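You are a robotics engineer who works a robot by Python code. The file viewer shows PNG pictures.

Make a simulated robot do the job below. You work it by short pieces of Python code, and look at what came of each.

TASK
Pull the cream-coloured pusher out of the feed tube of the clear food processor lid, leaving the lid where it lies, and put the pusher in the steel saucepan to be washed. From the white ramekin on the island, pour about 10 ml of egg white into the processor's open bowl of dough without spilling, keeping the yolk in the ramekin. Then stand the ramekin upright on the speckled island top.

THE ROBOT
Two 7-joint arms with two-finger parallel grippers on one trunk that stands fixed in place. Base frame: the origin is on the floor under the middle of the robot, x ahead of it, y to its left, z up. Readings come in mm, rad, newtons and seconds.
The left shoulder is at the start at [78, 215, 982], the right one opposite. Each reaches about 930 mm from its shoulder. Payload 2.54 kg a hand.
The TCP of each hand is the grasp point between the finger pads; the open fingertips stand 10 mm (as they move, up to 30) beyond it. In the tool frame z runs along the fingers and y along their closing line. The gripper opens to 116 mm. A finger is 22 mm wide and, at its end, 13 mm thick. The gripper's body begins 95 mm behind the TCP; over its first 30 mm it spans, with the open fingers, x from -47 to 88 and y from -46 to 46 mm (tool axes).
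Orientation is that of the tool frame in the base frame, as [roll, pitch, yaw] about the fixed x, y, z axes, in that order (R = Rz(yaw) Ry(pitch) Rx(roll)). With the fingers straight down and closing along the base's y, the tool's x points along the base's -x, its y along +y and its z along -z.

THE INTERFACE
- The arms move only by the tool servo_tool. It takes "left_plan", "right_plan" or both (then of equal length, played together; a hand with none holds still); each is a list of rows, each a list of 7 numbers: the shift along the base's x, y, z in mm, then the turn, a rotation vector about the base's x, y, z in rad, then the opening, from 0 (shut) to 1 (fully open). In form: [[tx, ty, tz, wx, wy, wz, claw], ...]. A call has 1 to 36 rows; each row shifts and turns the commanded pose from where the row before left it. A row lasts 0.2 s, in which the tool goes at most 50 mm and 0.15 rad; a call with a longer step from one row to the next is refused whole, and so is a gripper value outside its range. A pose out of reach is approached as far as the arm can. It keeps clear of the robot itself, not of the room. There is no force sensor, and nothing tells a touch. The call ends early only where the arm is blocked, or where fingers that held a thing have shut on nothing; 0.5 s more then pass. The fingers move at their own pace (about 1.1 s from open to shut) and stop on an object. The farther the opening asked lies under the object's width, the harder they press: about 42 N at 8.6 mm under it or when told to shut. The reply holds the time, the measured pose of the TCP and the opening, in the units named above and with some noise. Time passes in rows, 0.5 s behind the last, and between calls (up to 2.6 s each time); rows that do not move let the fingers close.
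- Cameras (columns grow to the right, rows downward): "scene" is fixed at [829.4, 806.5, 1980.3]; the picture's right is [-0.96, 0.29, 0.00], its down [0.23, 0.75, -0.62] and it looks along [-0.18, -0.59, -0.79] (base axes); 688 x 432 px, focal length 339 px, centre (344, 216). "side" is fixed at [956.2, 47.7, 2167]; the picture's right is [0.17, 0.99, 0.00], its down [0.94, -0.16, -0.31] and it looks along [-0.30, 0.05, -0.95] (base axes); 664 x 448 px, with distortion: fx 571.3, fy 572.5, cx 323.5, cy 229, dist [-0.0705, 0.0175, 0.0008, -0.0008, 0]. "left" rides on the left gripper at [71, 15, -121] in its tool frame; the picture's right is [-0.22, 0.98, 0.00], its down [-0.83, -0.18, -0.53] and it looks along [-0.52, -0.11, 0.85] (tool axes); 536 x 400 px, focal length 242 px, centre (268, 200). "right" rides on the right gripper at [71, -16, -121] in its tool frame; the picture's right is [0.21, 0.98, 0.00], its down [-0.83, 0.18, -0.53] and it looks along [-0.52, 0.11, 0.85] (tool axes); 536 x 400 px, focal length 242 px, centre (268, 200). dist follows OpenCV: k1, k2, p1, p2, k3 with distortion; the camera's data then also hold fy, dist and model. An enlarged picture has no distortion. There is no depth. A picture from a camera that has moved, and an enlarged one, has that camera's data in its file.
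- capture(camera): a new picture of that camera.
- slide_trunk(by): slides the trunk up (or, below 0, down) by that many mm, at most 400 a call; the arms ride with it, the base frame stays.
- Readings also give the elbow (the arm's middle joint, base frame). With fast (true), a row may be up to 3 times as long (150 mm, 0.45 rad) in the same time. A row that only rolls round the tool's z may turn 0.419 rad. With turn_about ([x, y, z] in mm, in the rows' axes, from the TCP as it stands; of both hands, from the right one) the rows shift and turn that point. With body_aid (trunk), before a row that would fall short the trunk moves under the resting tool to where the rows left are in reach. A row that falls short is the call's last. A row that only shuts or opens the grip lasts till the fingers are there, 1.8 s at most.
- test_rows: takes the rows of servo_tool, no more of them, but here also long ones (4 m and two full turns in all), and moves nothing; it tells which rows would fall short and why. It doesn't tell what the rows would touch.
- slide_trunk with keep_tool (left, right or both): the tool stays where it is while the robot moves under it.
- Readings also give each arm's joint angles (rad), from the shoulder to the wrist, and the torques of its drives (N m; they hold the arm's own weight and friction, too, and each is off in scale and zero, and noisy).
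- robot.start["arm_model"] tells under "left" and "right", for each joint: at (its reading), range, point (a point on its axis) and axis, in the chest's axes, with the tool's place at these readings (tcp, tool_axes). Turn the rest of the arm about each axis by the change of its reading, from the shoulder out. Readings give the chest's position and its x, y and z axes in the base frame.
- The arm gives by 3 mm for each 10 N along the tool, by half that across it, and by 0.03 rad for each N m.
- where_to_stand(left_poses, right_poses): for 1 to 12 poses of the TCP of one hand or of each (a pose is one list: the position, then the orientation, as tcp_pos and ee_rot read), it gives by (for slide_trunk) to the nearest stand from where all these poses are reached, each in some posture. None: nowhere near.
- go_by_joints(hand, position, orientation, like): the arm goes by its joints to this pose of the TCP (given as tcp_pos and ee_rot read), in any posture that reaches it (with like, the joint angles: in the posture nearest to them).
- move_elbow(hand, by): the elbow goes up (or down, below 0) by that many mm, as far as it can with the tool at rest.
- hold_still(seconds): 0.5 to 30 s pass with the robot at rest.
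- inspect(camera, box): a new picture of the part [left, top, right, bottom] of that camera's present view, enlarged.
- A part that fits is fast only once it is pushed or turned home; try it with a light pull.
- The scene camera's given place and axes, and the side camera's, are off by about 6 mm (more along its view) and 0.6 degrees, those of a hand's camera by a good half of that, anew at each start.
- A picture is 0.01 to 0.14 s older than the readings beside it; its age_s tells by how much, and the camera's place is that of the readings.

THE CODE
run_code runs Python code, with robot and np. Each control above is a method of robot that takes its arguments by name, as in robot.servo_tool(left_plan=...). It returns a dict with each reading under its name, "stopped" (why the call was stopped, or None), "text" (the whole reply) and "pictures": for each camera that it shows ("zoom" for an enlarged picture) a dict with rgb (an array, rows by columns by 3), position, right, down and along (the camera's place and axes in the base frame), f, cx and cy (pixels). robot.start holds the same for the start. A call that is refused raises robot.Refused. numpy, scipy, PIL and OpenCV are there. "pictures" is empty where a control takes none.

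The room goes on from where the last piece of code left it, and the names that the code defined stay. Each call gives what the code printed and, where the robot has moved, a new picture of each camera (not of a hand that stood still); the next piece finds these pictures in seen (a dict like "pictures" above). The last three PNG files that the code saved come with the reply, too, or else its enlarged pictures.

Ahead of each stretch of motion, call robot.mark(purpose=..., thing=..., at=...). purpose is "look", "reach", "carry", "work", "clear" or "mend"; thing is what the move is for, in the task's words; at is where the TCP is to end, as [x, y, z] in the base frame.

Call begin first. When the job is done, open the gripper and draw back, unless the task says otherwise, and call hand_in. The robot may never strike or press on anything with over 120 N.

Request:
begin()

```text
The code runs in /workdir/runs/start0.
time_s: 0.0
left_tcp_pos: [468.3, 215.3, 1125.7]
left_ee_rot: [-3.14, 0.0, -3.14]
left_gripper_width: 116.1
left_joint angles: [2.501, 0.702, -1.815, 1.454, 2.248, -2.011, 0.822]
left_joint torques: [15.87, -2.05, 7.66, -3.73, 0.01, -0.17, 0.07]
left_elbow: [250.4, 426.9, 1204.8]
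right_tcp_pos: [467.0, -214.4, 1125.6]
right_ee_rot: [3.141, 0.0, -3.141]
right_gripper_width: 115.7
right_joint angles: [2.501, 0.7, -1.815, 1.454, -0.894, 2.011, -2.321]
right_joint torques: [12.31, -4.61, 6.77, -3.45, 0.13, -0.05, 0.02]
right_elbow: [252.3, -428.8, 1203.8]
trunk travel left (down, up): [-219.0, 70.0]
chest position: [47.3, -0.8, 981.2]
chest axes: [[1.0, 0.0, 0.0], [0.0, 1.0, 0.0], [0.0, 0.0, 1.0]]
at 0 s; pictures: scene, right, left, side
```

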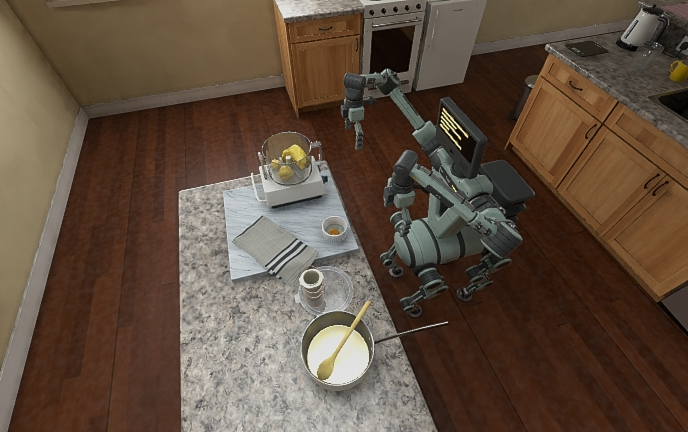

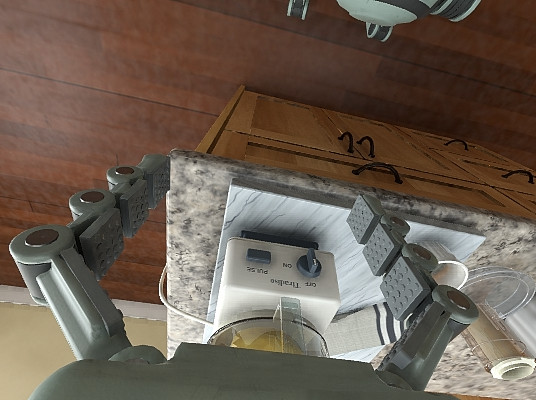

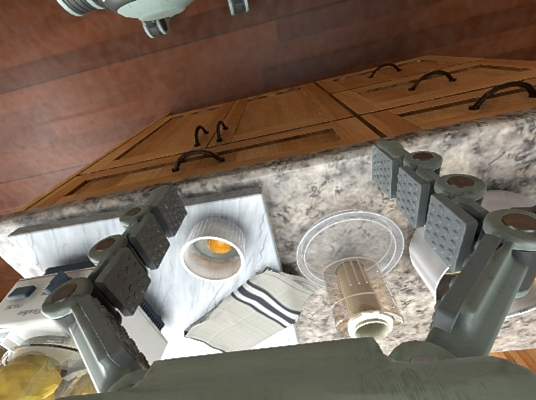

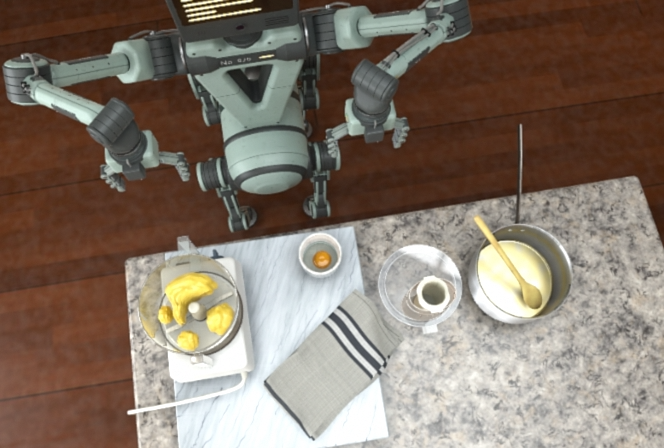

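```python
from PIL import Image
import json
print({k:v for k,v in robot.start.items() if k not in('pictures',)})
for k,p in robot.start['pictures'].items():
    print(k,{a:b for a,b in p.items() if a!='rgb'})
Z={}
def zoom(cam,box,name):
    r=robot.inspect(camera=cam,box=box)
    p=r['pictures']['zoom']; Z[name]=p
    Image.fromarray(p['rgb']).save(name+'.png')
    print(name,p['rgb'].shape,{a:b for a,b in p.items() if a!='rgb'})
    return p
zoom('side',[280,215,360,295],'s_ram')
zoom('side',[365,230,485,345],'s_lid')
zoom('side',[120,220,270,390],'s_proc')
```

```text
{'stopped': None, 'text': 'time_s: 0.0\nleft_tcp_pos: [468.3, 215.3, 1125.7]\nleft_ee_rot: [-3.14, 0.0, -3.14]\nleft_gripper_width: 116.1\nleft_joint angles: [2.501, 0.702, -1.815, 1.454, 2.248, -2.011, 0.822]\nleft_joint torques: [15.87, -2.05, 7.66, -3.73, 0.01, -0.17, 0.07]\nleft_elbow: [250.4, 426.9, 1204.8]\nright_tcp_pos: [467.0, -214.4, 1125.6]\nright_ee_rot: [3.141, 0.0, -3.141]\nright_gripper_width: 115.7\nright_joint angles: [2.501, 0.7, -1.815, 1.454, -0.894, 2.011, -2.321]\nright_joint torques: [12.31, -4.61, 6.77, -3.45, 0.13, -0.05, 0.02]\nright_elbow: [252.3, -428.8, 1203.8]\ntrunk travel left (down, up): [-219.0, 70.0]\nchest position: [47.3, -0.8, 981.2]\nchest axes: [[1.0, 0.0, 0.0], [0.0, 1.0, 0.0], [0.0, 0.0, 1.0]]', 'time_s': 0.0, 'left_tcp_pos': [468.3, 215.3, 1125.7], 'left_ee_rot': [-3.14, 0.0, -3.14], 'left_gripper_width': 116.1, 'left_joint angles': [2.501, 0.702, -1.815, 1.454, 2.248, -2.011, 0.822], 'left_joint torques': [15.87, -2.05, 7.66, -3.73, 0.01, -0.17, 0.07], 'left_elbow': [250.4, 426.9, 1204.8], 'right_tcp_pos': [467.0, -214.4, 1125.6], 'right_ee_rot': [3.141, 0.0, -3.141], 'right_gripper_width': 115.7, 'right_joint angles': [2.501, 0.7, -1.815, 1.454, -0.894, 2.011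, -2.321], 'right_joint torques': [12.31, -4.61, 6.77, -3.45, 0.13, -0.05, 0.02], 'right_elbow': [252.3, -428.8, 1203.8], 'trunk travel left (down, up)': [-219.0, 70.0], 'chest position': [47.3, -0.8, 981.2], 'chest axes': [[1.0, 0.0, 0.0], [0.0, 1.0, 0.0], [0.0, 0.0, 1.0]], 'arm_model': {'left': {'at': [2.50053, 0.70092, -1.81462, 1.45421, 2.24833, -2.0101, 0.8217], 'range': [[-1.15192, 2.96706], [-0.40143, 2.56563], [-2.56563, 2.56563], [0.03491, 2.51327], [-2.86234, 2.86234], [-2.00713, 2.00713], [-3.00197, 3.00197]], 'point': [[30.0, 150.6, 0.0], [30.0, 215.0, 0.0], [78.0, 282.7, 64.3], [201.3, 425.9, 221.5], [276.2, 368.5, 279.2], [418.9, 215.5, 377.7], [418.9, 215.5, 322.7]], 'axis': [[0.0, -1.0, 0.0], [-0.8014, 0.0, 0.5981], [-0.4571, -0.645, -0.6125], [0.6846, 0.1845, -0.7052], [-0.6171, 0.6615, -0.426], [-0.7314, -0.682, 0.0005], [-0.0002, 0.001, 1.0]], 'slides': [False, False, False, False, False, False, False], 'tcp': [419.0, 215.3, 142.7], 'tool_axes': [[-1.0, -0.0013, -0.0002], [-0.0013, 1.0, -0.001], [0.0002, -0.001, -1.0]]}, 'right': {'at': [2.50088, 0.69988, -1.81532, 1.45421, -0.89291, 2.00992, -2.32076], 'range': [[-1.15192, 2.96706], [-0.40143, 2.56563], [-2.56563, 2.56563], [0.03491, 2.51327], [-2.86234, 2.86234], [-2.00713, 2.00713], [-3.00197, 3.00197]], 'point': [[30.0, -150.6, 0.0], [30.0, -215.0, 0.0], [78.0, -282.6, 64.4], [201.4, -425.6, 221.7], [276.3, -368.1, 279.4], [418.9, -215.0, 377.7], [418.9, -215.0, 322.7]], 'axis': [[0.0, -1.0, 0.0], [0.8016, 0.0, -0.5978], [0.4572, -0.6442, 0.6132], [-0.6846, 0.1851, 0.705], [0.617, 0.6622, 0.4252], [-0.7317, 0.6817, 0.0001], [0.0, 0.0001, -1.0]], 'slides': [False, False, False, False, False, False, False], 'tcp': [418.9, -215.0, 142.7], 'tool_axes': [[-1.0, 0.0001, 0.0], [0.0001, 1.0, 0.0001], [0.0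, 0.0001, -1.0]]}}}
scene {'position': array([ 829.4,  806.5, 1980.3]), 'right': array([-0.9568,  0.2907,  0.    ]), 'down': array([ 0.229 ,  0.7537, -0.616 ]), 'along': array([-0.1791, -0.5894, -0.7877]), 'f': 338.9, 'cx': 344.0, 'cy': 216.0, 'age_s': 0.07}
right {'position': array([ 395.9, -231.3, 1247.3]), 'right': array([-0.214 ,  0.9768, -0.001 ]), 'down': array([0.8252, 0.1813, 0.5351]), 'along': array([ 0.5228,  0.1138, -0.8449]), 'f': 241.9, 'cx': 268.0, 'cy': 200.0, 'age_s': 0.092}
left {'position': array([ 395.9,  231.1, 1245.2]), 'right': array([0.2134, 0.977 , 0.0014]), 'down': array([ 0.8264, -0.1813,  0.5331]), 'along': array([ 0.5211, -0.1126, -0.846 ]), 'f': 241.9, 'cx': 268.0, 'cy': 200.0, 'age_s': 0.071}
side {'position': array([ 956.2,   47.7, 2167. ]), 'right': array([0.17  , 0.9854, 0.    ]), 'down': array([ 0.9383, -0.1618, -0.3056]), 'along': array([-0.3011,  0.0519, -0.9522]), 'f': 571.3, 'cx': 323.5, 'cy': 229.0, 'fy': 572.5, 'dist': array([-0.0705,  0.0175,  0.0008, -0.0008,  0.    ]), 'model': 'radial', 'age_s': 0.09}
s_ram (447, 664, 3) {'position': array([ 956.2,   47.7, 2167. ]), 'right': array([0.17  , 0.9854, 0.    ]), 'down': array([ 0.9383, -0.1618, -0.3056]), 'along': array([-0.3011,  0.0519, -0.9522]), 'f': 3196.4, 'cx': 351.5, 'cy': 78.0, 'age_s': 0.09}
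s_lid (447, 664, 3) {'position': array([ 956.2,   47.7, 2167. ]), 'right': array([0.17  , 0.9854, 0.    ]), 'down': array([ 0.9383, -0.1618, -0.3056]), 'along': array([-0.3011,  0.0519, -0.9522]), 'f': 2205.1, 'cx': -62.6, 'cy': -3.8, 'age_s': 0.09}
s_proc (447, 664, 3) {'position': array([ 956.2,   47.7, 2167. ]), 'right': array([0.17  , 0.9854, 0.    ]), 'down': array([ 0.9383, -0.1618, -0.3056]), 'along': array([-0.3011,  0.0519, -0.9522]), 'f': 1486.6, 'cx': 669.8, 'cy': 23.5, 'age_s': 0.09}
at 0 s; pictures: s_ram.png, s_lid.png, s_proc.png
```

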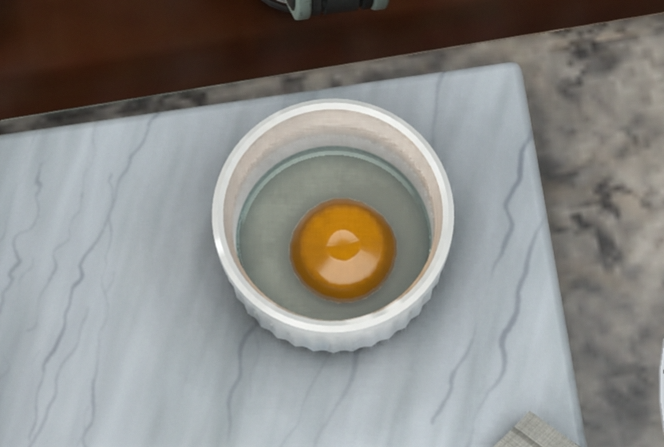

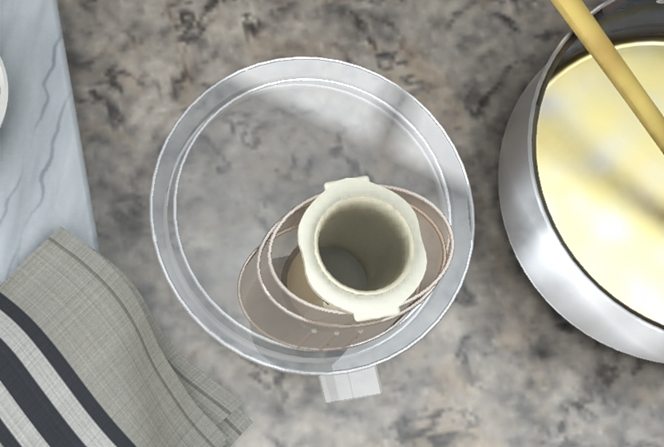

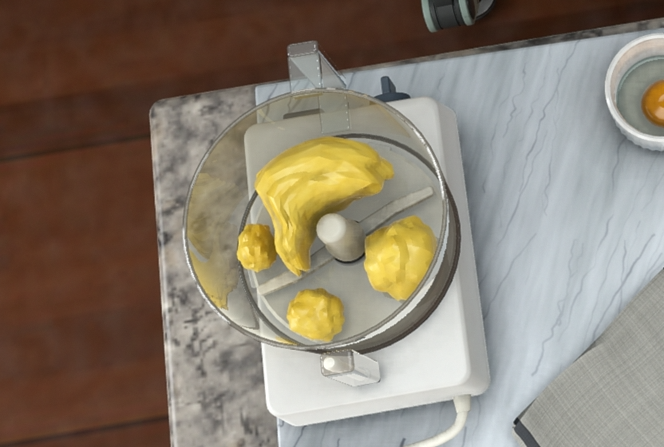

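```python
zoom('scene',[305,205,365,250],'c_ram')
zoom('scene',[280,255,370,325],'c_lid')
zoom('scene',[245,120,345,215],'c_proc')
```

```text
c_ram (432, 688, 3) {'position': array([ 829.4,  806.5, 1980.3]), 'right': array([-0.9568,  0.2907,  0.    ]), 'down': array([ 0.229 ,  0.7537, -0.616 ]), 'along': array([-0.1791, -0.5894, -0.7877]), 'f': 3253.7, 'cx': 430.4, 'cy': 105.6, 'age_s': 0.07}
c_lid (432, 688, 3) {'position': array([ 829.4,  806.5, 1980.3]), 'right': array([-0.9568,  0.2907,  0.    ]), 'down': array([ 0.229 ,  0.7537, -0.616 ]), 'along': array([-0.1791, -0.5894, -0.7877]), 'f': 2091.6, 'cx': 461.3, 'cy': -240.7, 'age_s': 0.07}
c_proc (432, 688, 3) {'position': array([ 829.4,  806.5, 1980.3]), 'right': array([-0.9568,  0.2907,  0.    ]), 'down': array([ 0.229 ,  0.7537, -0.616 ]), 'along': array([-0.1791, -0.5894, -0.7877]), 'f': 1541.2, 'cx': 566.8, 'cy': 436.5, 'age_s': 0.07}
at 0 s; pictures: c_ram.png, c_lid.png, c_proc.png
```

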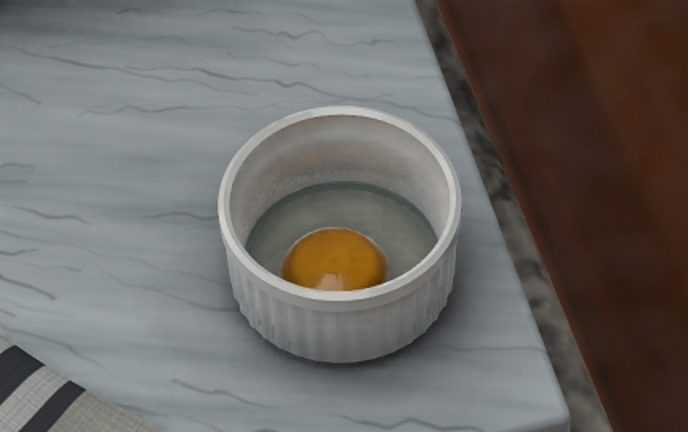

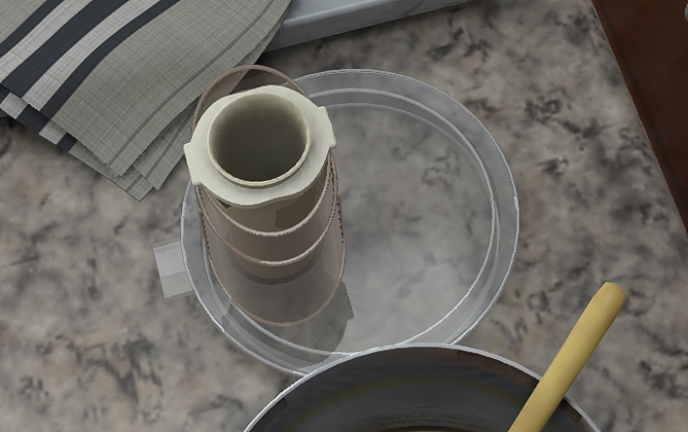

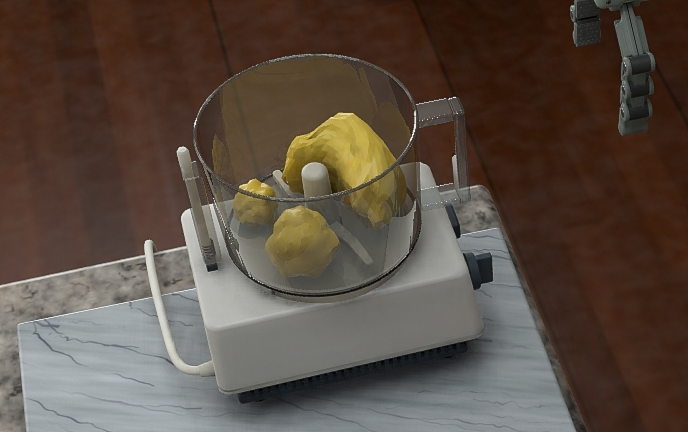

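```python
zoom('left',[280,195,430,350],'l_lid')
zoom('left',[165,200,265,295],'l_ram')
zoom('scene',[285,290,455,400],'c_pan')
```

```text
l_lid (400, 536, 3) {'position': array([ 395.9,  231.1, 1245.2]), 'right': array([0.2134, 0.977 , 0.0014]), 'down': array([ 0.8264, -0.1813,  0.5331]), 'along': array([ 0.5211, -0.1126, -0.846 ]), 'f': 624.4, 'cx': 43.5, 'cy': 12.9, 'age_s': 0.071}
l_ram (400, 536, 3) {'position': array([ 395.9,  231.1, 1245.2]), 'right': array([0.2134, 0.977 , 0.0014]), 'down': array([ 0.8264, -0.1813,  0.5331]), 'along': array([ 0.5211, -0.1126, -0.846 ]), 'f': 1018.7, 'cx': 491.2, 'cy': 0.0, 'age_s': 0.071}
c_pan (432, 688, 3) {'position': array([ 829.4,  806.5, 1980.3]), 'right': array([-0.9568,  0.2907,  0.    ]), 'down': array([ 0.229 ,  0.7537, -0.616 ]), 'along': array([-0.1791, -0.5894, -0.7877]), 'f': 1331.0, 'cx': 241.9, 'cy': -290.6, 'age_s': 0.07}
at 0 s; pictures: l_lid.png, l_ram.png, c_pan.png
```

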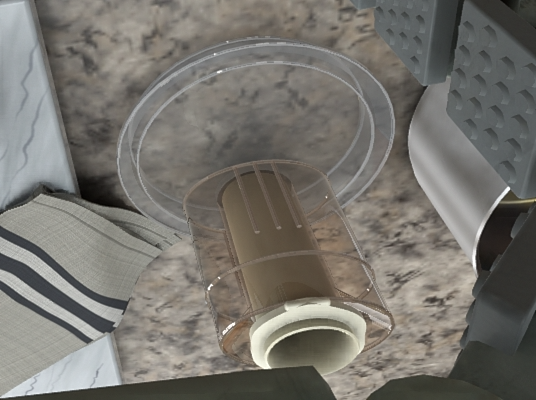

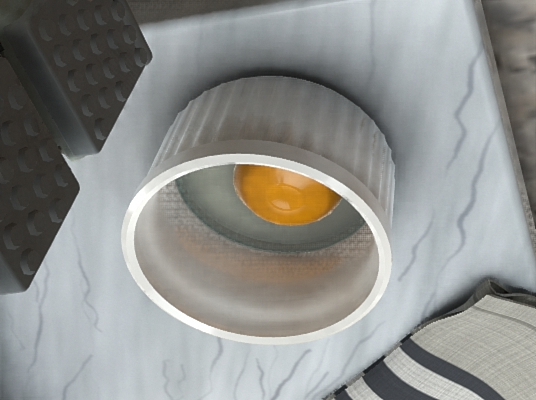

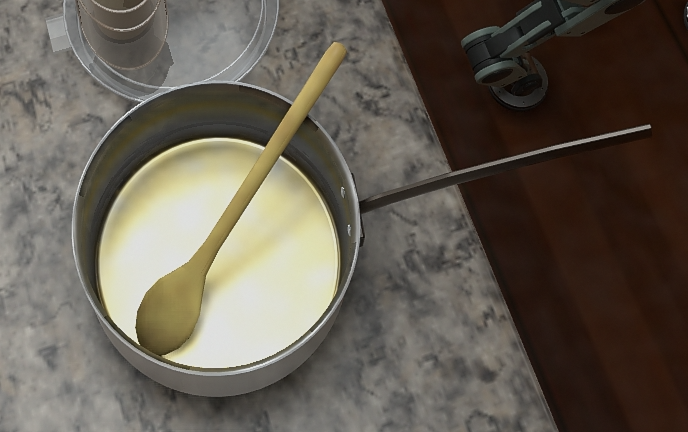

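```python
import cv2
from scipy.optimize import least_squares
from scipy.spatial.transform import Rotation as Rot
def ray(p,u,v):
    f=p['f'];fy=p.get('fy',f)
    if p.get('dist') is not None:
        K=np.array([[f,0,p['cx']],[0,fy,p['cy']],[0,0,1]])
        x,y=cv2.undistortPoints(np.array([[[u,v]]],float),K,np.array(p['dist'],float))[0,0]
    else: x,y=(u-p['cx'])/f,(v-p['cy'])/fy
    d=np.array(p['along'])+x*np.array(p['right'])+y*np.array(p['down'])
    return np.array(p['position'],float),d/np.linalg.norm(d)
def proj(p,X):
    X=np.atleast_2d(np.array(X,float))-np.array(p['position'])
    z=X@np.array(p['along']);x=X@np.array(p['right'])/z;y=X@np.array(p['down'])/z
    if p.get('dist') is not None:
        k1,k2,p1,p2,k3=p['dist'];r2=x*x+y*y;s=1+k1*r2+k2*r2**2+k3*r2**3
        x,y=x*s+2*p1*x*y+p2*(r2+2*x*x),y*s+p1*(r2+2*y*y)+2*p2*x*y
    return np.stack([p['cx']+p['f']*x,p['cy']+p.get('fy',p['f'])*y],1)
def tri(obs):
    A=np.zeros((3,3));b=np.zeros(3);rs=[]
    for p,u,v in obs:
        o,d=ray(p,u,v);M=np.eye(3)-np.outer(d,d);A+=M;b+=M@o;rs.append((o,M))
    X=np.linalg.solve(A,b)
    return X.round(1),[round(float(np.linalg.norm(M@(X-o))),1) for o,M in rs]
def onz(p,u,v,z):
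    o,d=ray(p,u,v);return o+d*(z-o[2])/d[2]
def fitcircle(obs,x0):
    def res(q):
        r=[]
        for p,pts in obs:
            for u,v in pts:
                P=onz(p,u,v,q[2]);r.append(np.hypot(P[0]-q[0],P[1]-q[1])-q[3])
        return r
    s=least_squares(res,x0);return s.x.round(1),np.round(s.fun,1)
print('ram rim',fitcircle([(Z['s_ram'],[(333,99),(212,215),(454,215),(333,333)]),(Z['c_ram'],[(340,105),(218,205),(462,200),(340,301)]),(Z['l_ram'],[(122,230),(394,250),(240,153),(280,344)])],[550,100,900,45]))
print('pusher top inner',fitcircle([(Z['s_lid'],[(362,198),(316,244),(410,244),(364,291)]),(Z['c_lid'],[(258,95),(209,138),(309,138),(258,183)]),(Z['l_lid'],[(268,358),(355,345),(310,326)])],[600,280,1000,25]))
print('lid rim',fitcircle([(Z['s_lid'],[(310,57),(151,210),(474,220),(315,374)]),(Z['c_lid'],[(350,69),(519,215),(181,225)]),(Z['l_lid'],[(260,38),(117,160),(395,120)])],[580,280,860,80]))
print('bowl rim',fitcircle([(Z['s_proc'],[(320,89),(183,225),(448,215),(310,349)]),(Z['c_proc'],[(305,54),(193,135),(418,120),(300,202)])],[580,-200,1100,80]))
print('board corner',tri([(Z['s_ram'],518,64),(Z['c_ram'],567,418),(robot.start['pictures']['left'],261,192)]))
zoom('side',[455,190,585,335],'s_pan')
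zoom('scene',[294,262,330,298],'c_push')
zoom('right',[430,255,536,395],'r_lid')
```

```text
ram rim (array([642.4,  95.4, 987. ,  46.9]), array([ 5.9,  0.5, -1. , -7. , -3.9,  6. , -7. ,  3.2,  3.1, -1. ,  0.4,
        0.7]))
pusher top inner (array([-247585.4,  -66648.7,    1041.7,  257228. ]), array([-27.5, -16.1,   4.3,  15.9,  -5.3,  27.1, -15.3,  18.1,   3.2,
        13.2, -17.8]))
lid rim (array([733.5, 305.7, 927.9,  93.1]), array([ 3.9,  1.3, -2.9, -5.3, -1.7, -7.7,  5.7,  3.1, -0.1,  3.7]))
bowl rim (array([ 744.1, -154.8, 1175.6,   88.5]), array([ 7.7,  2.7, -1.7, -8.3, -2.6,  7.5, -8.1,  2.8]))
board corner (array([576.8, 181.3, 929.5]), [6.2, 7.9, 2.3])
s_pan (447, 664, 3) {'position': array([ 956.2,   47.7, 2167. ]), 'right': array([0.17  , 0.9854, 0.    ]), 'down': array([ 0.9383, -0.1618, -0.3056]), 'along': array([-0.3011,  0.0519, -0.9522]), 'f': 1736.1, 'cx': -273.3, 'cy': 120.2, 'age_s': 0.09}
c_push (432, 688, 3) {'position': array([ 829.4,  806.5, 1980.3]), 'right': array([-0.9568,  0.2907,  0.    ]), 'down': array([ 0.229 ,  0.7537, -0.616 ]), 'along': array([-0.1791, -0.5894, -0.7877]), 'f': 4067.1, 'cx': 728.0, 'cy': -552.0, 'age_s': 0.07}
r_lid (400, 536, 3) {'position': array([ 395.9, -231.3, 1247.3]), 'right': array([-0.214 ,  0.9768, -0.001 ]), 'down': array([0.8252, 0.1813, 0.5351]), 'along': array([ 0.5228,  0.1138, -0.8449]), 'f': 691.3, 'cx': -229.7, 'cy': -157.1, 'age_s': 0.092}
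at 0 s; pictures: s_pan.png, c_push.png, r_lid.png
```

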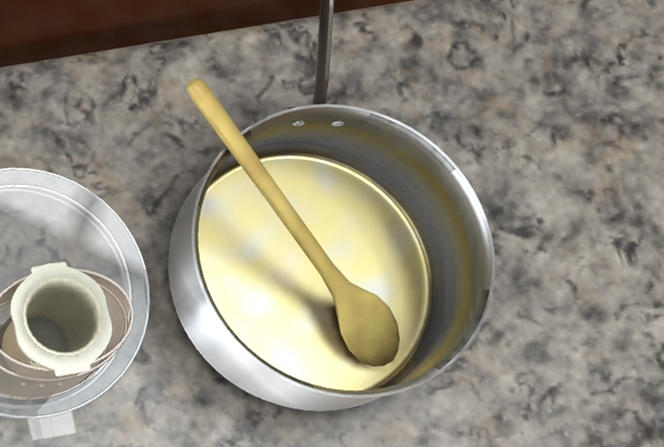

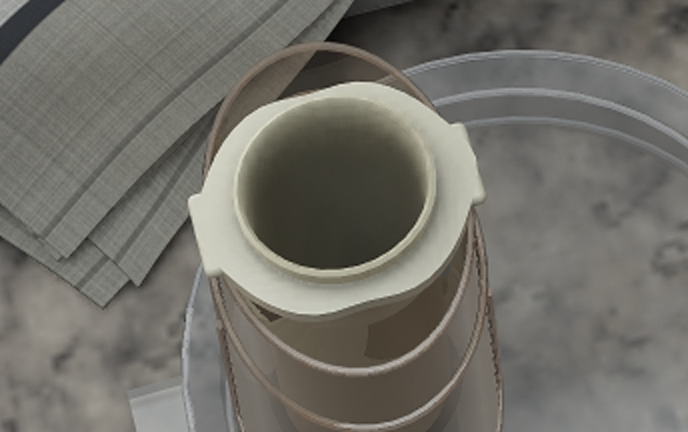

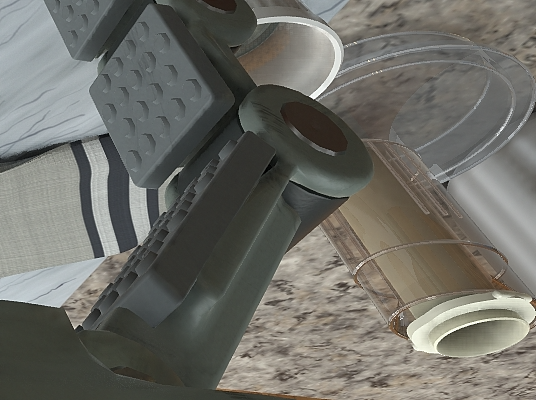

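```python
zoom('right',[150,130,370,300],'r_proc')
zoom('left',[330,295,410,355],'l_push')
zoom('side',[405,265,465,325],'s_push')
```

```text
r_proc (400, 536, 3) {'position': array([ 395.9, -231.3, 1247.3]), 'right': array([-0.214 ,  0.9768, -0.001 ]), 'down': array([0.8252, 0.1813, 0.5351]), 'along': array([ 0.5228,  0.1138, -0.8449]), 'f': 569.3, 'cx': 286.8, 'cy': 164.7, 'age_s': 0.092}
l_push (400, 536, 3) {'position': array([ 395.9,  231.1, 1245.2]), 'right': array([0.2134, 0.977 , 0.0014]), 'down': array([ 0.8264, -0.1813,  0.5331]), 'along': array([ 0.5211, -0.1126, -0.846 ]), 'f': 1613.0, 'cx': -412.0, 'cy': -633.3, 'age_s': 0.071}
s_push (447, 664, 3) {'position': array([ 956.2,   47.7, 2167. ]), 'right': array([0.17  , 0.9854, 0.    ]), 'down': array([ 0.9383, -0.1618, -0.3056]), 'along': array([-0.3011,  0.0519, -0.9522]), 'f': 4231.6, 'cx': -498.2, 'cy': -266.7, 'age_s': 0.09}
at 0 s; pictures: r_proc.png, l_push.png, s_push.png
```

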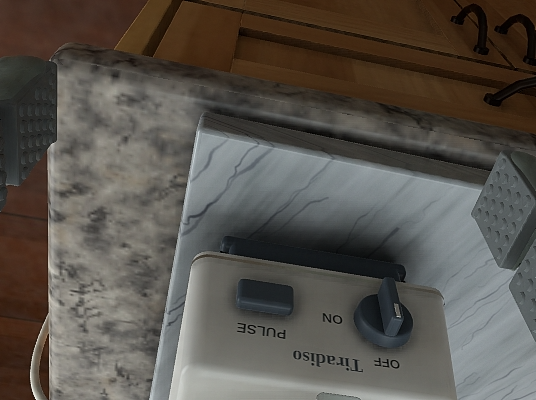

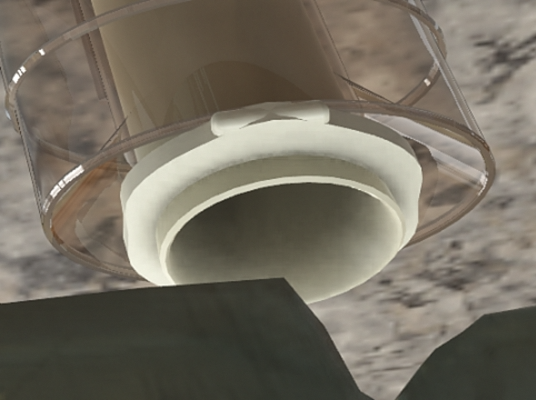

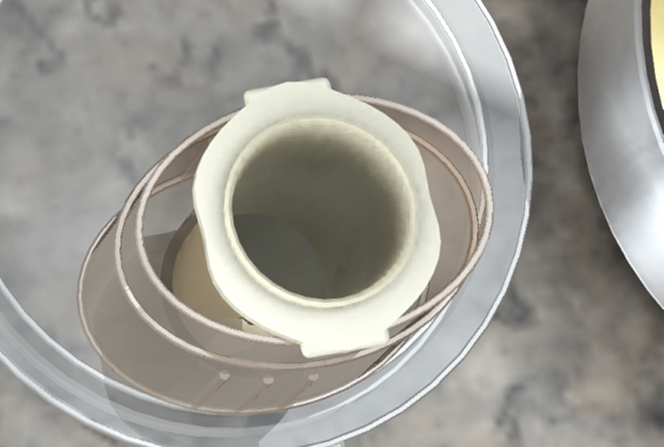

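```python
zoom('side',[310,55,430,165],'s_lh')
zoom('side',[80,90,210,200],'s_rh')
zoom('scene',[320,60,440,220],'c_h')
```

```text
s_lh (447, 664, 3) {'position': array([ 956.2,   47.7, 2167. ]), 'right': array([0.17  , 0.9854, 0.    ]), 'down': array([ 0.9383, -0.1618, -0.3056]), 'along': array([-0.3011,  0.0519, -0.9522]), 'f': 2291.6, 'cx': 143.3, 'cy': 703.3, 'age_s': 0.09}
s_rh (447, 664, 3) {'position': array([ 956.2,   47.7, 2167. ]), 'right': array([0.17  , 0.9854, 0.    ]), 'down': array([ 0.9383, -0.1618, -0.3056]), 'along': array([-0.3011,  0.0519, -0.9522]), 'f': 2279.3, 'cx': 1052.4, 'cy': 562.7, 'age_s': 0.09}
c_h (432, 688, 3) {'position': array([ 829.4,  806.5, 1980.3]), 'right': array([-0.9568,  0.2907,  0.    ]), 'down': array([ 0.229 ,  0.7537, -0.616 ]), 'along': array([-0.1791, -0.5894, -0.7877]), 'f': 915.1, 'cx': 246.8, 'cy': 421.2, 'age_s': 0.07}
at 0 s; pictures: s_lh.png, s_rh.png, c_h.png
```

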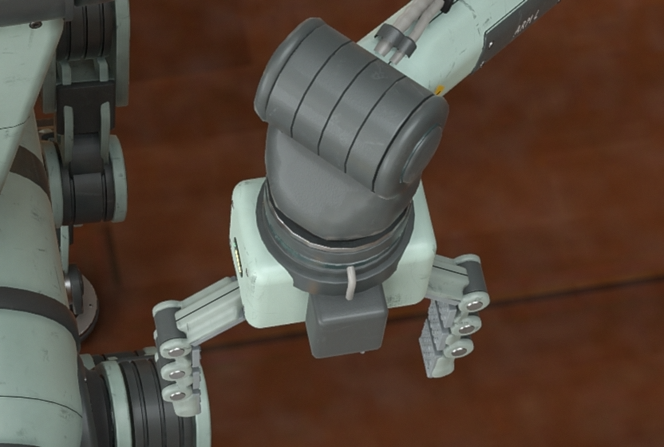

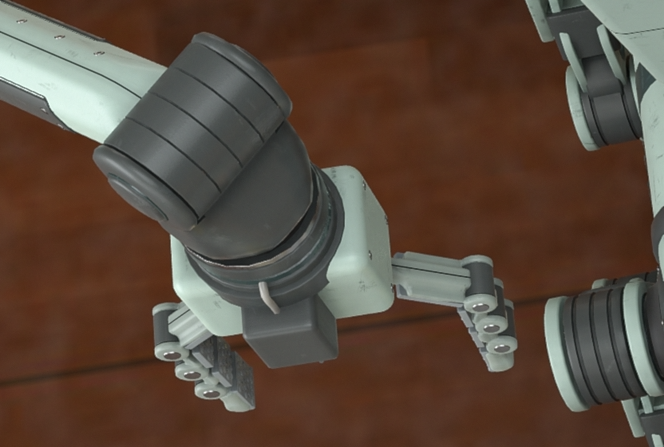

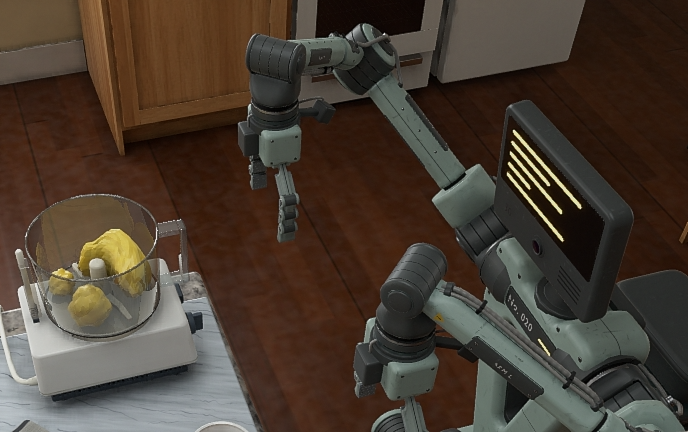

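```python
S=robot.start['pictures']
for k in S: Z[k]=S[k]
def camof(n):
    return {'s':'side','c':'scene','l':'left','r':'right'}[n[0]] if n not in S else n
cams=['side','scene','left','right']
def corr(p,q):
    p=dict(p);B=np.array([p['right'],p['down'],p['along']]).T
    R=B@Rot.from_rotvec(q[3:]).as_matrix()
    p['position']=np.array(p['position'])+B@q[:3]
    p['right'],p['down'],p['along']=R.T
    return p
PTS={'A':[('s_push',247,93),('c_push',461,127),('l_push',214,123),('r_lid',495,294)],
'B':[('s_push',327,82),('c_push',482,199),('l_push',327,113),('r_lid',533,299)],
'C':[('s_push',304,354),('c_push',193,198)],
'D':[('s_push',387,341),('c_push',212,274)],
'b1':[('s_ram',518,65),('c_ram',567,418),('left',261.5,193)],
'b2':[('s_proc',256,86),('c_proc',498,229),('r_proc',201,127)],
'sp':[('s_pan',196,84),('c_pan',339,47)],
'hub':[('s_proc',331,226),('c_proc',314,171)],
'rod':[('s_proc',329,362),('c_proc',183,151)],
}
FIX=[('s_lh',199,413,[479.3,157.3,1115.7]),('s_lh',428,377,[479.3,273.3,1115.7]),('s_rh',254,409,[478,-272.3,1115.6]),('s_rh',490,372,[478,-156.5,1115.6]),('c_h',287,240,[467,-143.5,1115.6]),('c_h',258,188,[467,-272.3,1115.6])]
CIR={'ram':([('s_ram',[(333,99),(212,215),(454,215),(333,333)]),('c_ram',[(340,105),(218,205),(462,200),(340,301)]),('l_ram',[(122,230),(394,250),(240,153),(280,344)])],[642,95,987,47]),
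'lid':([('s_lid',[(310,57),(151,210),(474,220),(315,374)]),('c_lid',[(350,69),(519,215),(181,225)]),('l_lid',[(260,38),(117,160),(395,120)])],[733,305,928,93]),
'bowl':([('s_proc',[(320,89),(183,225),(448,215),(310,349)]),('c_proc',[(305,54),(193,135),(418,120),(300,202)])],[744,-155,1175,88]),
'collar':([('s_push',[(320,117),(224,212),(417,212),(322,307)]),('c_push',[(335,92),(234,187),(436,187),(335,277)]),('l_push',[(295,176),(160,262),(404,228)])],[770,315,1080,25]),
'pan':([('s_pan',[(330,104),(195,230),(495,265),(350,397)]),('c_pan',[(215,82),(72,232),(361,215),(215,373)])],[770,500,1030,100])}
pn=list(PTS);cn=list(CIR)
def unpack(x):
    q={c:x[6*i:6*i+6] for i,c in enumerate(cams)};o=24
    P={n:x[o+3*i:o+3*i+3] for i,n in enumerate(pn)};o+=3*len(pn)
    C={n:x[o+4*i:o+4*i+4] for i,n in enumerate(cn)}
    return q,P,C
def rd(p,u,v,X):
    o,d=ray(p,u,v);w=np.array(X)-o;e=w-d*(w@d)
    return [e@p['right'],e@p['down']]
def resid(x):
    q,P,C=unpack(x);r=[]
    for c in cams:
        s=1 if c in('side','scene') else .55
        r+=list(q[c][:3]/(np.array([4,4,7])*s))+list(q[c][3:]/(0.007*s))
    cc={n:corr(Z[n],q[camof(n)]) for n in Z}
    for n in pn:
        for im,u,v in PTS[n]: r+=list(np.array(rd(cc[im],u,v,P[n]))/(0.7 if n in 'ABCD' else 1.3))
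    for im,u,v,X in FIX: r+=list(np.array(rd(cc[im],u,v,X))/2.)
    for n in cn:
        for im,pts in CIR[n][0]:
            for u,v in pts:
                X=onz(cc[im],u,v,C[n][2]);r.append((np.hypot(*(X[:2]-C[n][:2]))-C[n][3])/0.7)
    return np.array(r)
x0=np.concatenate([np.zeros(24)]+[tri([(Z[i],u,v) for i,u,v in PTS[n]])[0] for n in pn]+[CIR[n][1] for n in cn])
sol=least_squares(resid,x0,x_scale='jac',loss='soft_l1')
Q,P,C=unpack(sol.x)
np.set_printoptions(suppress=True,precision=3,linewidth=160)
print(Q);print(P);print(C);print(sol.fun.round(1))
cov=np.linalg.inv(sol.jac.T@sol.jac);print(np.sqrt(np.diag(cov))[24:].round(1))
def K(n): return corr(Z[n],Q[camof(n)])
```

```text
{'side': array([-0.294,  1.159, -0.664,  0.001, -0.001, -0.002]), 'scene': array([ 0.808, -3.378, -2.201,  0.004,  0.008,  0.005]), 'left': array([-1.02 ,  1.562,  4.512, -0.003, -0.003, -0.   ]), 'right': array([ 2.018, -3.71 , -0.224,  0.002,  0.002,  0.   ])}
{'A': array([ 736.506,  290.328, 1040.457]), 'B': array([ 736.498,  312.901, 1040.812]), 'C': array([ 807.82 ,  290.033, 1039.659]), 'D': array([ 808.073,  312.652, 1039.839]), 'b1': array([573.693, 180.534, 938.698]), 'b2': array([ 564.712, -244.997,  938.723]), 'sp': array([ 630.046,  428.429, 1044.375]), 'hub': array([ 737.821, -155.482, 1134.879]), 'rod': array([ 835.539, -156.71 , 1180.206])}
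{'ram': array([637.795,  94.551, 993.204,  46.198]), 'lid': array([729.424, 302.337, 932.778,  92.375]), 'bowl': array([ 738.694, -155.336, 1183.372,   88.005]), 'collar': array([ 772.241,  301.226, 1048.041,   25.967]), 'pan': array([ 751.253,  510.868, 1010.016,  102.471])}
[-0.1  0.3 -0.1  0.1 -0.1 -0.3  0.2 -0.8 -0.3  0.6  1.2  0.8 -0.5  0.7  1.2 -0.7 -0.8 -0.1  0.9 -1.7 -0.1  0.6  0.5  0.1 -0.2  1.  -0.4 -0.9  0.6 -0.2  1.3
 -0.5  0.3 -0.1  0.3 -0.4  0.2 -0.6 -1.1  0.5 -0.  -0.1 -0.1  0.  -0.1 -0.2 -0.2  0.1 -0.1 -0.2  0.1  0.4 -0.2  0.3  0.4  0.4 -0.2 -0.9  0.3 -0.6  0.   0.2
  0.1 -0.1  0.1  0.5  0.5 -0.2  0.1  0.2  0.2 -0.1  0.2  0.6 -0.5  0.8  0.1 -0.5 -0.5 -0.3 -0.1  0.6  0.9 -0.7 -0.5  0.1 -0.5  0.3  0.1 -0.5  0.6 -0.   0.1
  0.9 -0.3 -0.  -0.4 -1.1 -0.1 -0.5  1.3 -1.2  0.4  1.8  0.1  0.5 -0.7  0.3  0.3 -0.7  0.5 -0.2 -0.1  0.5 -0.2 -0.1 -0.1 -0.1  0.7 -0.2  0.   0.8 -0.1 -0.1
 -0.2  0.6 -0.7 -0.6  0.8 -1.1  1.1  1.5 -1.5]
[1.7 1.6 2.7 1.7 1.6 2.7 1.8 1.7 3.  1.8 1.8 3.  1.7 1.5 3.4 1.7 2.2 4.  2.1 2.1 3.9 1.7 2.3 3.6 1.7 2.4 3.5 1.4 1.2 2.7 0.3 1.8 1.7 3.2 0.5 1.3 1.7 2.5 0.5
 1.7 1.6 2.6 0.3 2.2 2.3 3.6 0.6]
at 0 s; pictures: none, as the robot has not moved
```

```python
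def overlay(p,curves,name,scale=2):
    im=cv2.resize(np.ascontiguousarray(p['rgb']),None,fx=scale,fy=scale,interpolation=cv2.INTER_CUBIC)
    cols=[(255,0,0),(0,255,0),(0,128,255),(255,0,255),(0,255,255),(255,255,0)]
    for i,c in enumerate(curves):
        uv=proj(p,c)*scale
        for u,v in uv:
            if abs(u)<1e4 and abs(v)<1e4: cv2.circle(im,(int(round(u)),int(round(v))),1,cols[i%6],-1)
    Image.fromarray(im).save(name+'.png')
def circ(x,y,z,r,n=90,ry=None):
    t=np.linspace(0,2*np.pi,n,endpoint=False);return np.stack([x+r*np.cos(t),y+(ry or r)*np.sin(t),z+0*t],1)
for uv in [(193,195),(440,240),(205,255),(428,185),(225,300),(425,290),(215,135),(390,115)]:
    X=onz(K('s_push'),*uv,1040);print(uv,X-[772.2,301.2,0],np.hypot(*(X[:2]-[772.2,301.2])))
def fitell(obs,x0):
    def res(q):
        r=[]
        for p,pts in obs:
            for u,v in pts:
                X=onz(p,u,v,q[2]);r.append((np.hypot((X[0]-q[0])/q[3],(X[1]-q[1])/q[4])-1)*40)
        return r
    s=least_squares(res,x0);return s.x.round(1),s.fun.round(1)
print('tube top',fitell([(K('s_push'),[(139,225),(490,205),(200,317),(450,293),(180,147),(440,125)]),(K('c_push'),[(318,46),(350,372),(240,85),(410,85),(440,325)]),(K('l_push'),[(46,222),(492,170),(100,152),(420,117)])],[772,301,1038,35,50]))
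print('tube mid',fitell([(K('s_push'),[(119,250),(300,367),(180,337)]),(K('c_push'),[(360,427),(450,380)]),(K('l_push'),[(10,100),(442,45),(80,28)])],[772,301,1010,35,50]))
print('tube bot',fitell([(K('s_push'),[(81,290),(260,412),(150,385)]),(K('c_lid'),[(280,324),(346,250)]),(K('l_lid'),[(183,205),(265,160),(330,182)])],[772,301,950,35,50]))
print('pusher bot',fitcircle([(K('l_lid'),[(223,195),(257,171),(293,185)]),(K('s_push'),[(172,280),(250,214),(322,270)]),(K('c_lid'),[(275,283)])],[772,301,950,24]))
overlay(K('l_lid'),[circ(772.2,301.2,1048,26),circ(772.2,301.2,950,23),circ(772.2,301.2,935,23),circ(729.4,302.3,932.8,92.4),circ(729.4,302.3,920,84)],'o1')
overlay(K('r_lid'),[circ(772.2,301.2,1048,26),circ(772.2,301.2,950,23),circ(772.2,301.2,1041,26),circ(729.4,302.3,932.8,92.4),circ(729.4,302.3,920,84)],'o2')
zoom('right',[480,345,536,390],'r_push')
```

```text
(193, 195) [ -11.392  -31.113 1040.   ] 33.13267197335189
(440, 240) [  11.803   31.821 1040.   ] 33.93935739098064
(205, 255) [   5.168  -31.485 1040.   ] 31.90657697340472
(428, 185) [  -3.406   32.152 1040.   ] 32.33172145534113
(225, 300) [  17.988  -28.854 1040.   ] 34.00143298202232
(425, 290) [  24.357   24.666 1040.   ] 34.664916866480624
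(215, 135) [ -26.549  -21.636 1040.   ] 34.248635947863235
(390, 115) [ -23.98    26.485 1040.   ] 35.727550197126334
tube top (array([ 772.3,  301.5, 1037.1,   33.3,   48.1]), array([-0.1,  0.1, -0.8,  0.6,  0.3,  0.6, -0.3,  0. , -0.3, -0.3, -0.8,  0.1,  0.6,  1.5, -1.4]))
tube mid (array([ 771.9,  301.7, 1008.9,   35.2,   49.6]), array([-0.1,  0.4, -1. ,  0.2, -0.8,  0.6,  0.4,  0.2]))
tube bot (array([771.5, 302.1, 938. ,  36.9,  51.1]), array([-0.1,  0.7, -1.3,  0.2, -0.1,  0.8, -0.1, -0.2]))
pusher bot (array([774.1, 302.7, 932.9,  23.9]), array([-0.5, -0.1,  2.6,  0.5, -0. , -2.4, -0.1]))
r_push (400, 536, 3) {'position': array([ 395.9, -231.3, 1247.3]), 'right': array([-0.214,  0.977, -0.001]), 'down': array([0.825, 0.181, 0.535]), 'along': array([ 0.523,  0.114, -0.845]), 'f': 2150.7, 'cx': -1846.2, 'cy': -1288.9, 'age_s': 0.092}
at 0 s; pictures: o1.png, o2.png, r_push.png
```

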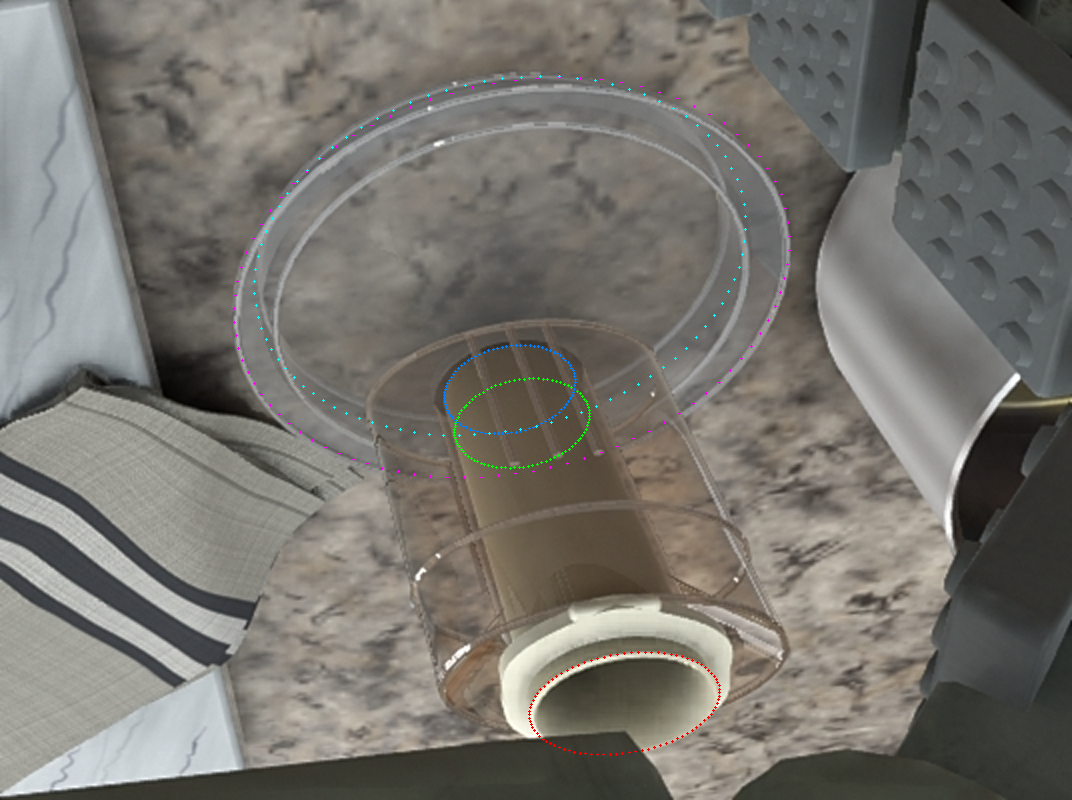

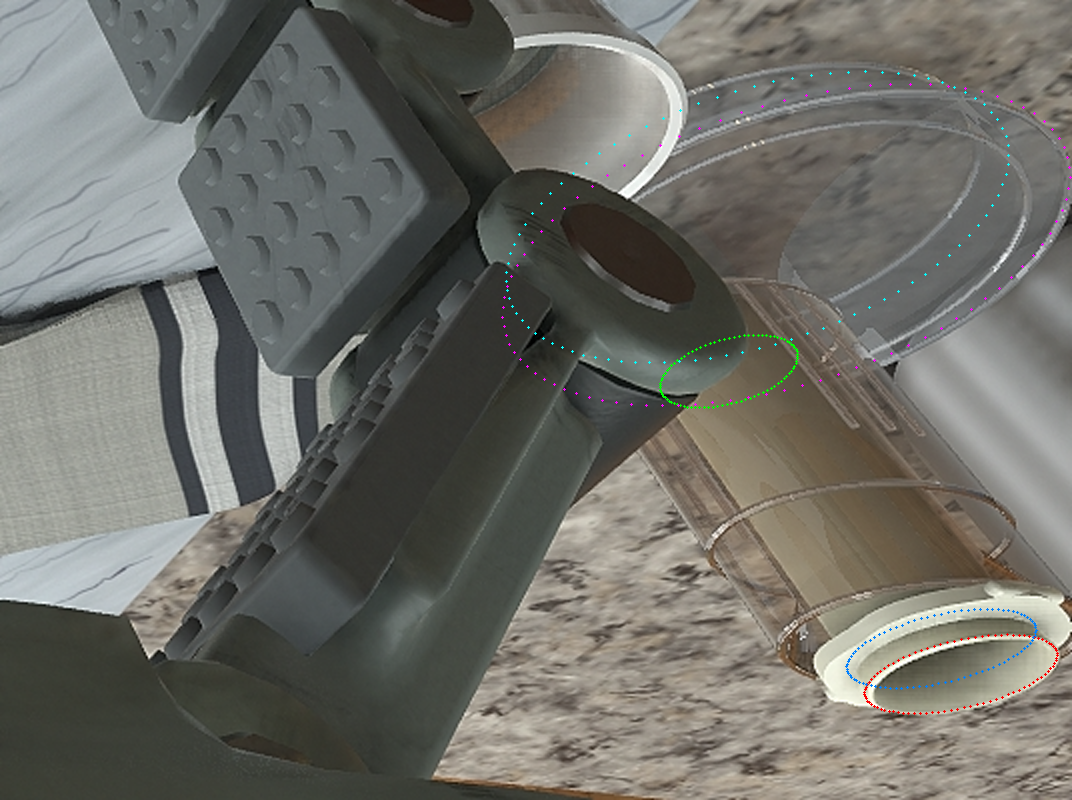

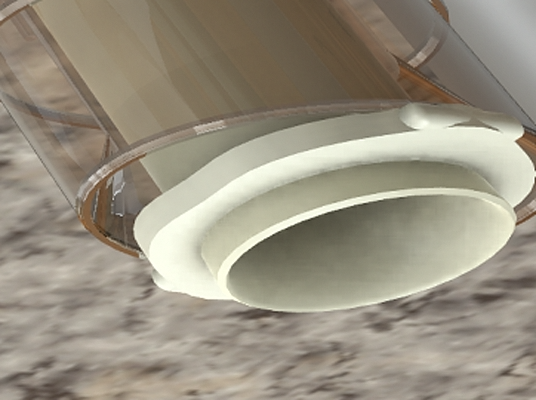

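```python
def ortho(p,z,x0=480,x1=1000,y0=-380,y1=850,s=1):
    xs,ys=np.meshgrid(np.arange(x0,x1,1/s),np.arange(y0,y1,1/s),indexing='ij')
    uv=proj(p,np.stack([xs.ravel(),ys.ravel(),np.full(xs.size,z)],1)).astype(np.float32)-0.5
    return cv2.remap(np.ascontiguousarray(p['rgb']),uv[:,0].reshape(xs.shape),uv[:,1].reshape(xs.shape),cv2.INTER_LINEAR)
def zq(cam,box,name):
    Z[name]=robot.inspect(camera=cam,box=box)['pictures']['zoom'];return Z[name]
zq('side',[350,200,480,290],'s_ct');zq('scene',[330,245,410,325],'c_ct');zq('left',[260,140,400,240],'l_ct')
for z in range(908,932,2):
    ims=[cv2.GaussianBlur(ortho(K(n),z,565,630,200,340).mean(2).astype(np.float32),(0,0),1) for n in('s_ct','c_ct','l_ct')]
    print(z,[np.round(cv2.phaseCorrelate(ims[0]-ims[0].mean(),i-i.mean())[0],1) for i in ims[1:]],[round(np.corrcoef(ims[0].ravel(),i.ravel())[0,1],2) for i in ims[1:]])
im=ortho(K('side'),920)
for x in range(500,1000,100): cv2.line(im,(0,x-480),(im.shape[1],x-480),(0,255,0),1);cv2.putText(im,str(x),(0,x-482),0,.4,(0,255,0))
for y in range(-300,850,100): cv2.line(im,(y+380,0),(y+380,520),(0,255,0),1);cv2.putText(im,str(y),(y+382,10),0,.4,(0,255,0))
Image.fromarray(im).save('map.png')
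print('pan handle end',tri([(K('side'),521,125),(K('c_pan'),650,128)]),'root',tri([(K('s_pan'),321,102),(K('c_pan'),362,206)]))
print('spoon bowl tip',tri([(K('s_pan'),385,364),(K('c_pan'),152,352)]),'neck',tri([(K('s_pan'),337,280),(K('c_pan'),200,262)]))
print('pan floor',fitcircle([(K('s_pan'),[(290,156),(430,275),(385,190),(220,178)]),(K('c_pan'),[(220,139),(99,258),(339,255),(130,180)])],[751,511,925,95]))
overlay(K('r_push'),[circ(772.2,301.2,1048,26),circ(772.2,301.2,1041,26),circ(772.2,301.2,1041,33),circ(772.2,301.2,1037,33)],'o2')
def Rtool(lean,yaw=0):
    return Rot.from_euler('z',yaw,degrees=True)*Rot.from_euler('y',-lean,degrees=True)*Rot.from_matrix(np.diag([-1.,1,-1]))
for lean in (20,25,30,35,40):
    R=Rtool(lean,0);d=R.apply([0,0,1]);e=list(R.as_euler('xyz'))
    R2=Rtool(lean,25);d2=R2.apply([0,0,1]);e2=list(R2.as_euler('xyz'))
    poses=[list(np.array([778,301,z])-26*d)+e for z in(1047,1175)]+[list(np.array([735,555,z])-26*d2)+e2 for z in(1037,1175)]
    print(lean,robot.where_to_stand(left_poses=[[float(a) for a in p] for p in poses])['text'])
zoom('left',[350,120,490,280],'l_fing')
```

```text
908 [array([-3. , -0.1]), array([-0.6,  4.4])] [np.float64(0.87), np.float64(0.64)]
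910 [array([-1.3, -0.2]), array([-0.4,  2. ])] [np.float64(0.96), np.float64(0.79)]
912 [array([ 0.1, -0.3]), array([-0.3,  0.8])] [np.float64(0.99), np.float64(0.91)]
914 [array([ 1.4, -0.4]), array([-0.2, -0.7])] [np.float64(0.95), np.float64(0.91)]
916 [array([ 3.1, -0.6]), array([-0.1, -1.6])] [np.float64(0.86), np.float64(0.79)]
918 [array([ 4.1, -0.7]), array([ 0.1, -4.4])] [np.float64(0.76), np.float64(0.63)]
920 [array([ 5.5, -0.8]), array([ 0.2, -6.1])] [np.float64(0.67), np.float64(0.49)]
922 [array([ 6.7, -1. ]), array([ 0.2, -7.9])] [np.float64(0.58), np.float64(0.36)]
924 [array([ 8.1, -1.2]), array([ 3.7, -7.5])] [np.float64(0.51), np.float64(0.25)]
926 [array([-0.2,  7.3]), array([ 1.5, -8.1])] [np.float64(0.44), np.float64(0.16)]
928 [array([-0.3,  2. ]), array([ 7.4, -0.7])] [np.float64(0.37), np.float64(0.08)]
930 [array([ 4. , -6.6]), array([ 8.8, -7.9])] [np.float64(0.31), np.float64(0.02)]
pan handle end (array([ 452.8,  563.4, 1080.5]), [0.4, 0.4]) root (array([644.8, 529.5, 995. ]), [1.3, 1.3])
spoon bowl tip (array([819.9, 558.4, 903. ]), [2.6, 2.6]) neck (array([766.1, 520.9, 955.7]), [1.9, 1.9])
pan floor (array([751. , 512.2, 919.8,  92.3]), array([-1. , -0.2,  0.6,  0.3, -0.1, -0.2,  0.2,  0.3]))
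20 by: None
25 by: None
30 by: None
35 by: None
40 by: None
l_fing (400, 536, 3) {'position': array([ 395.9,  231.1, 1245.2]), 'right': array([0.213, 0.977, 0.001]), 'down': array([ 0.826, -0.181,  0.533]), 'along': array([ 0.521, -0.113, -0.846]), 'f': 604.9, 'cx': -112.0, 'cy': 200.0, 'age_s': 0.071}
at 0 s; pictures: scene, side, map.png, o2.png, l_fing.png
```

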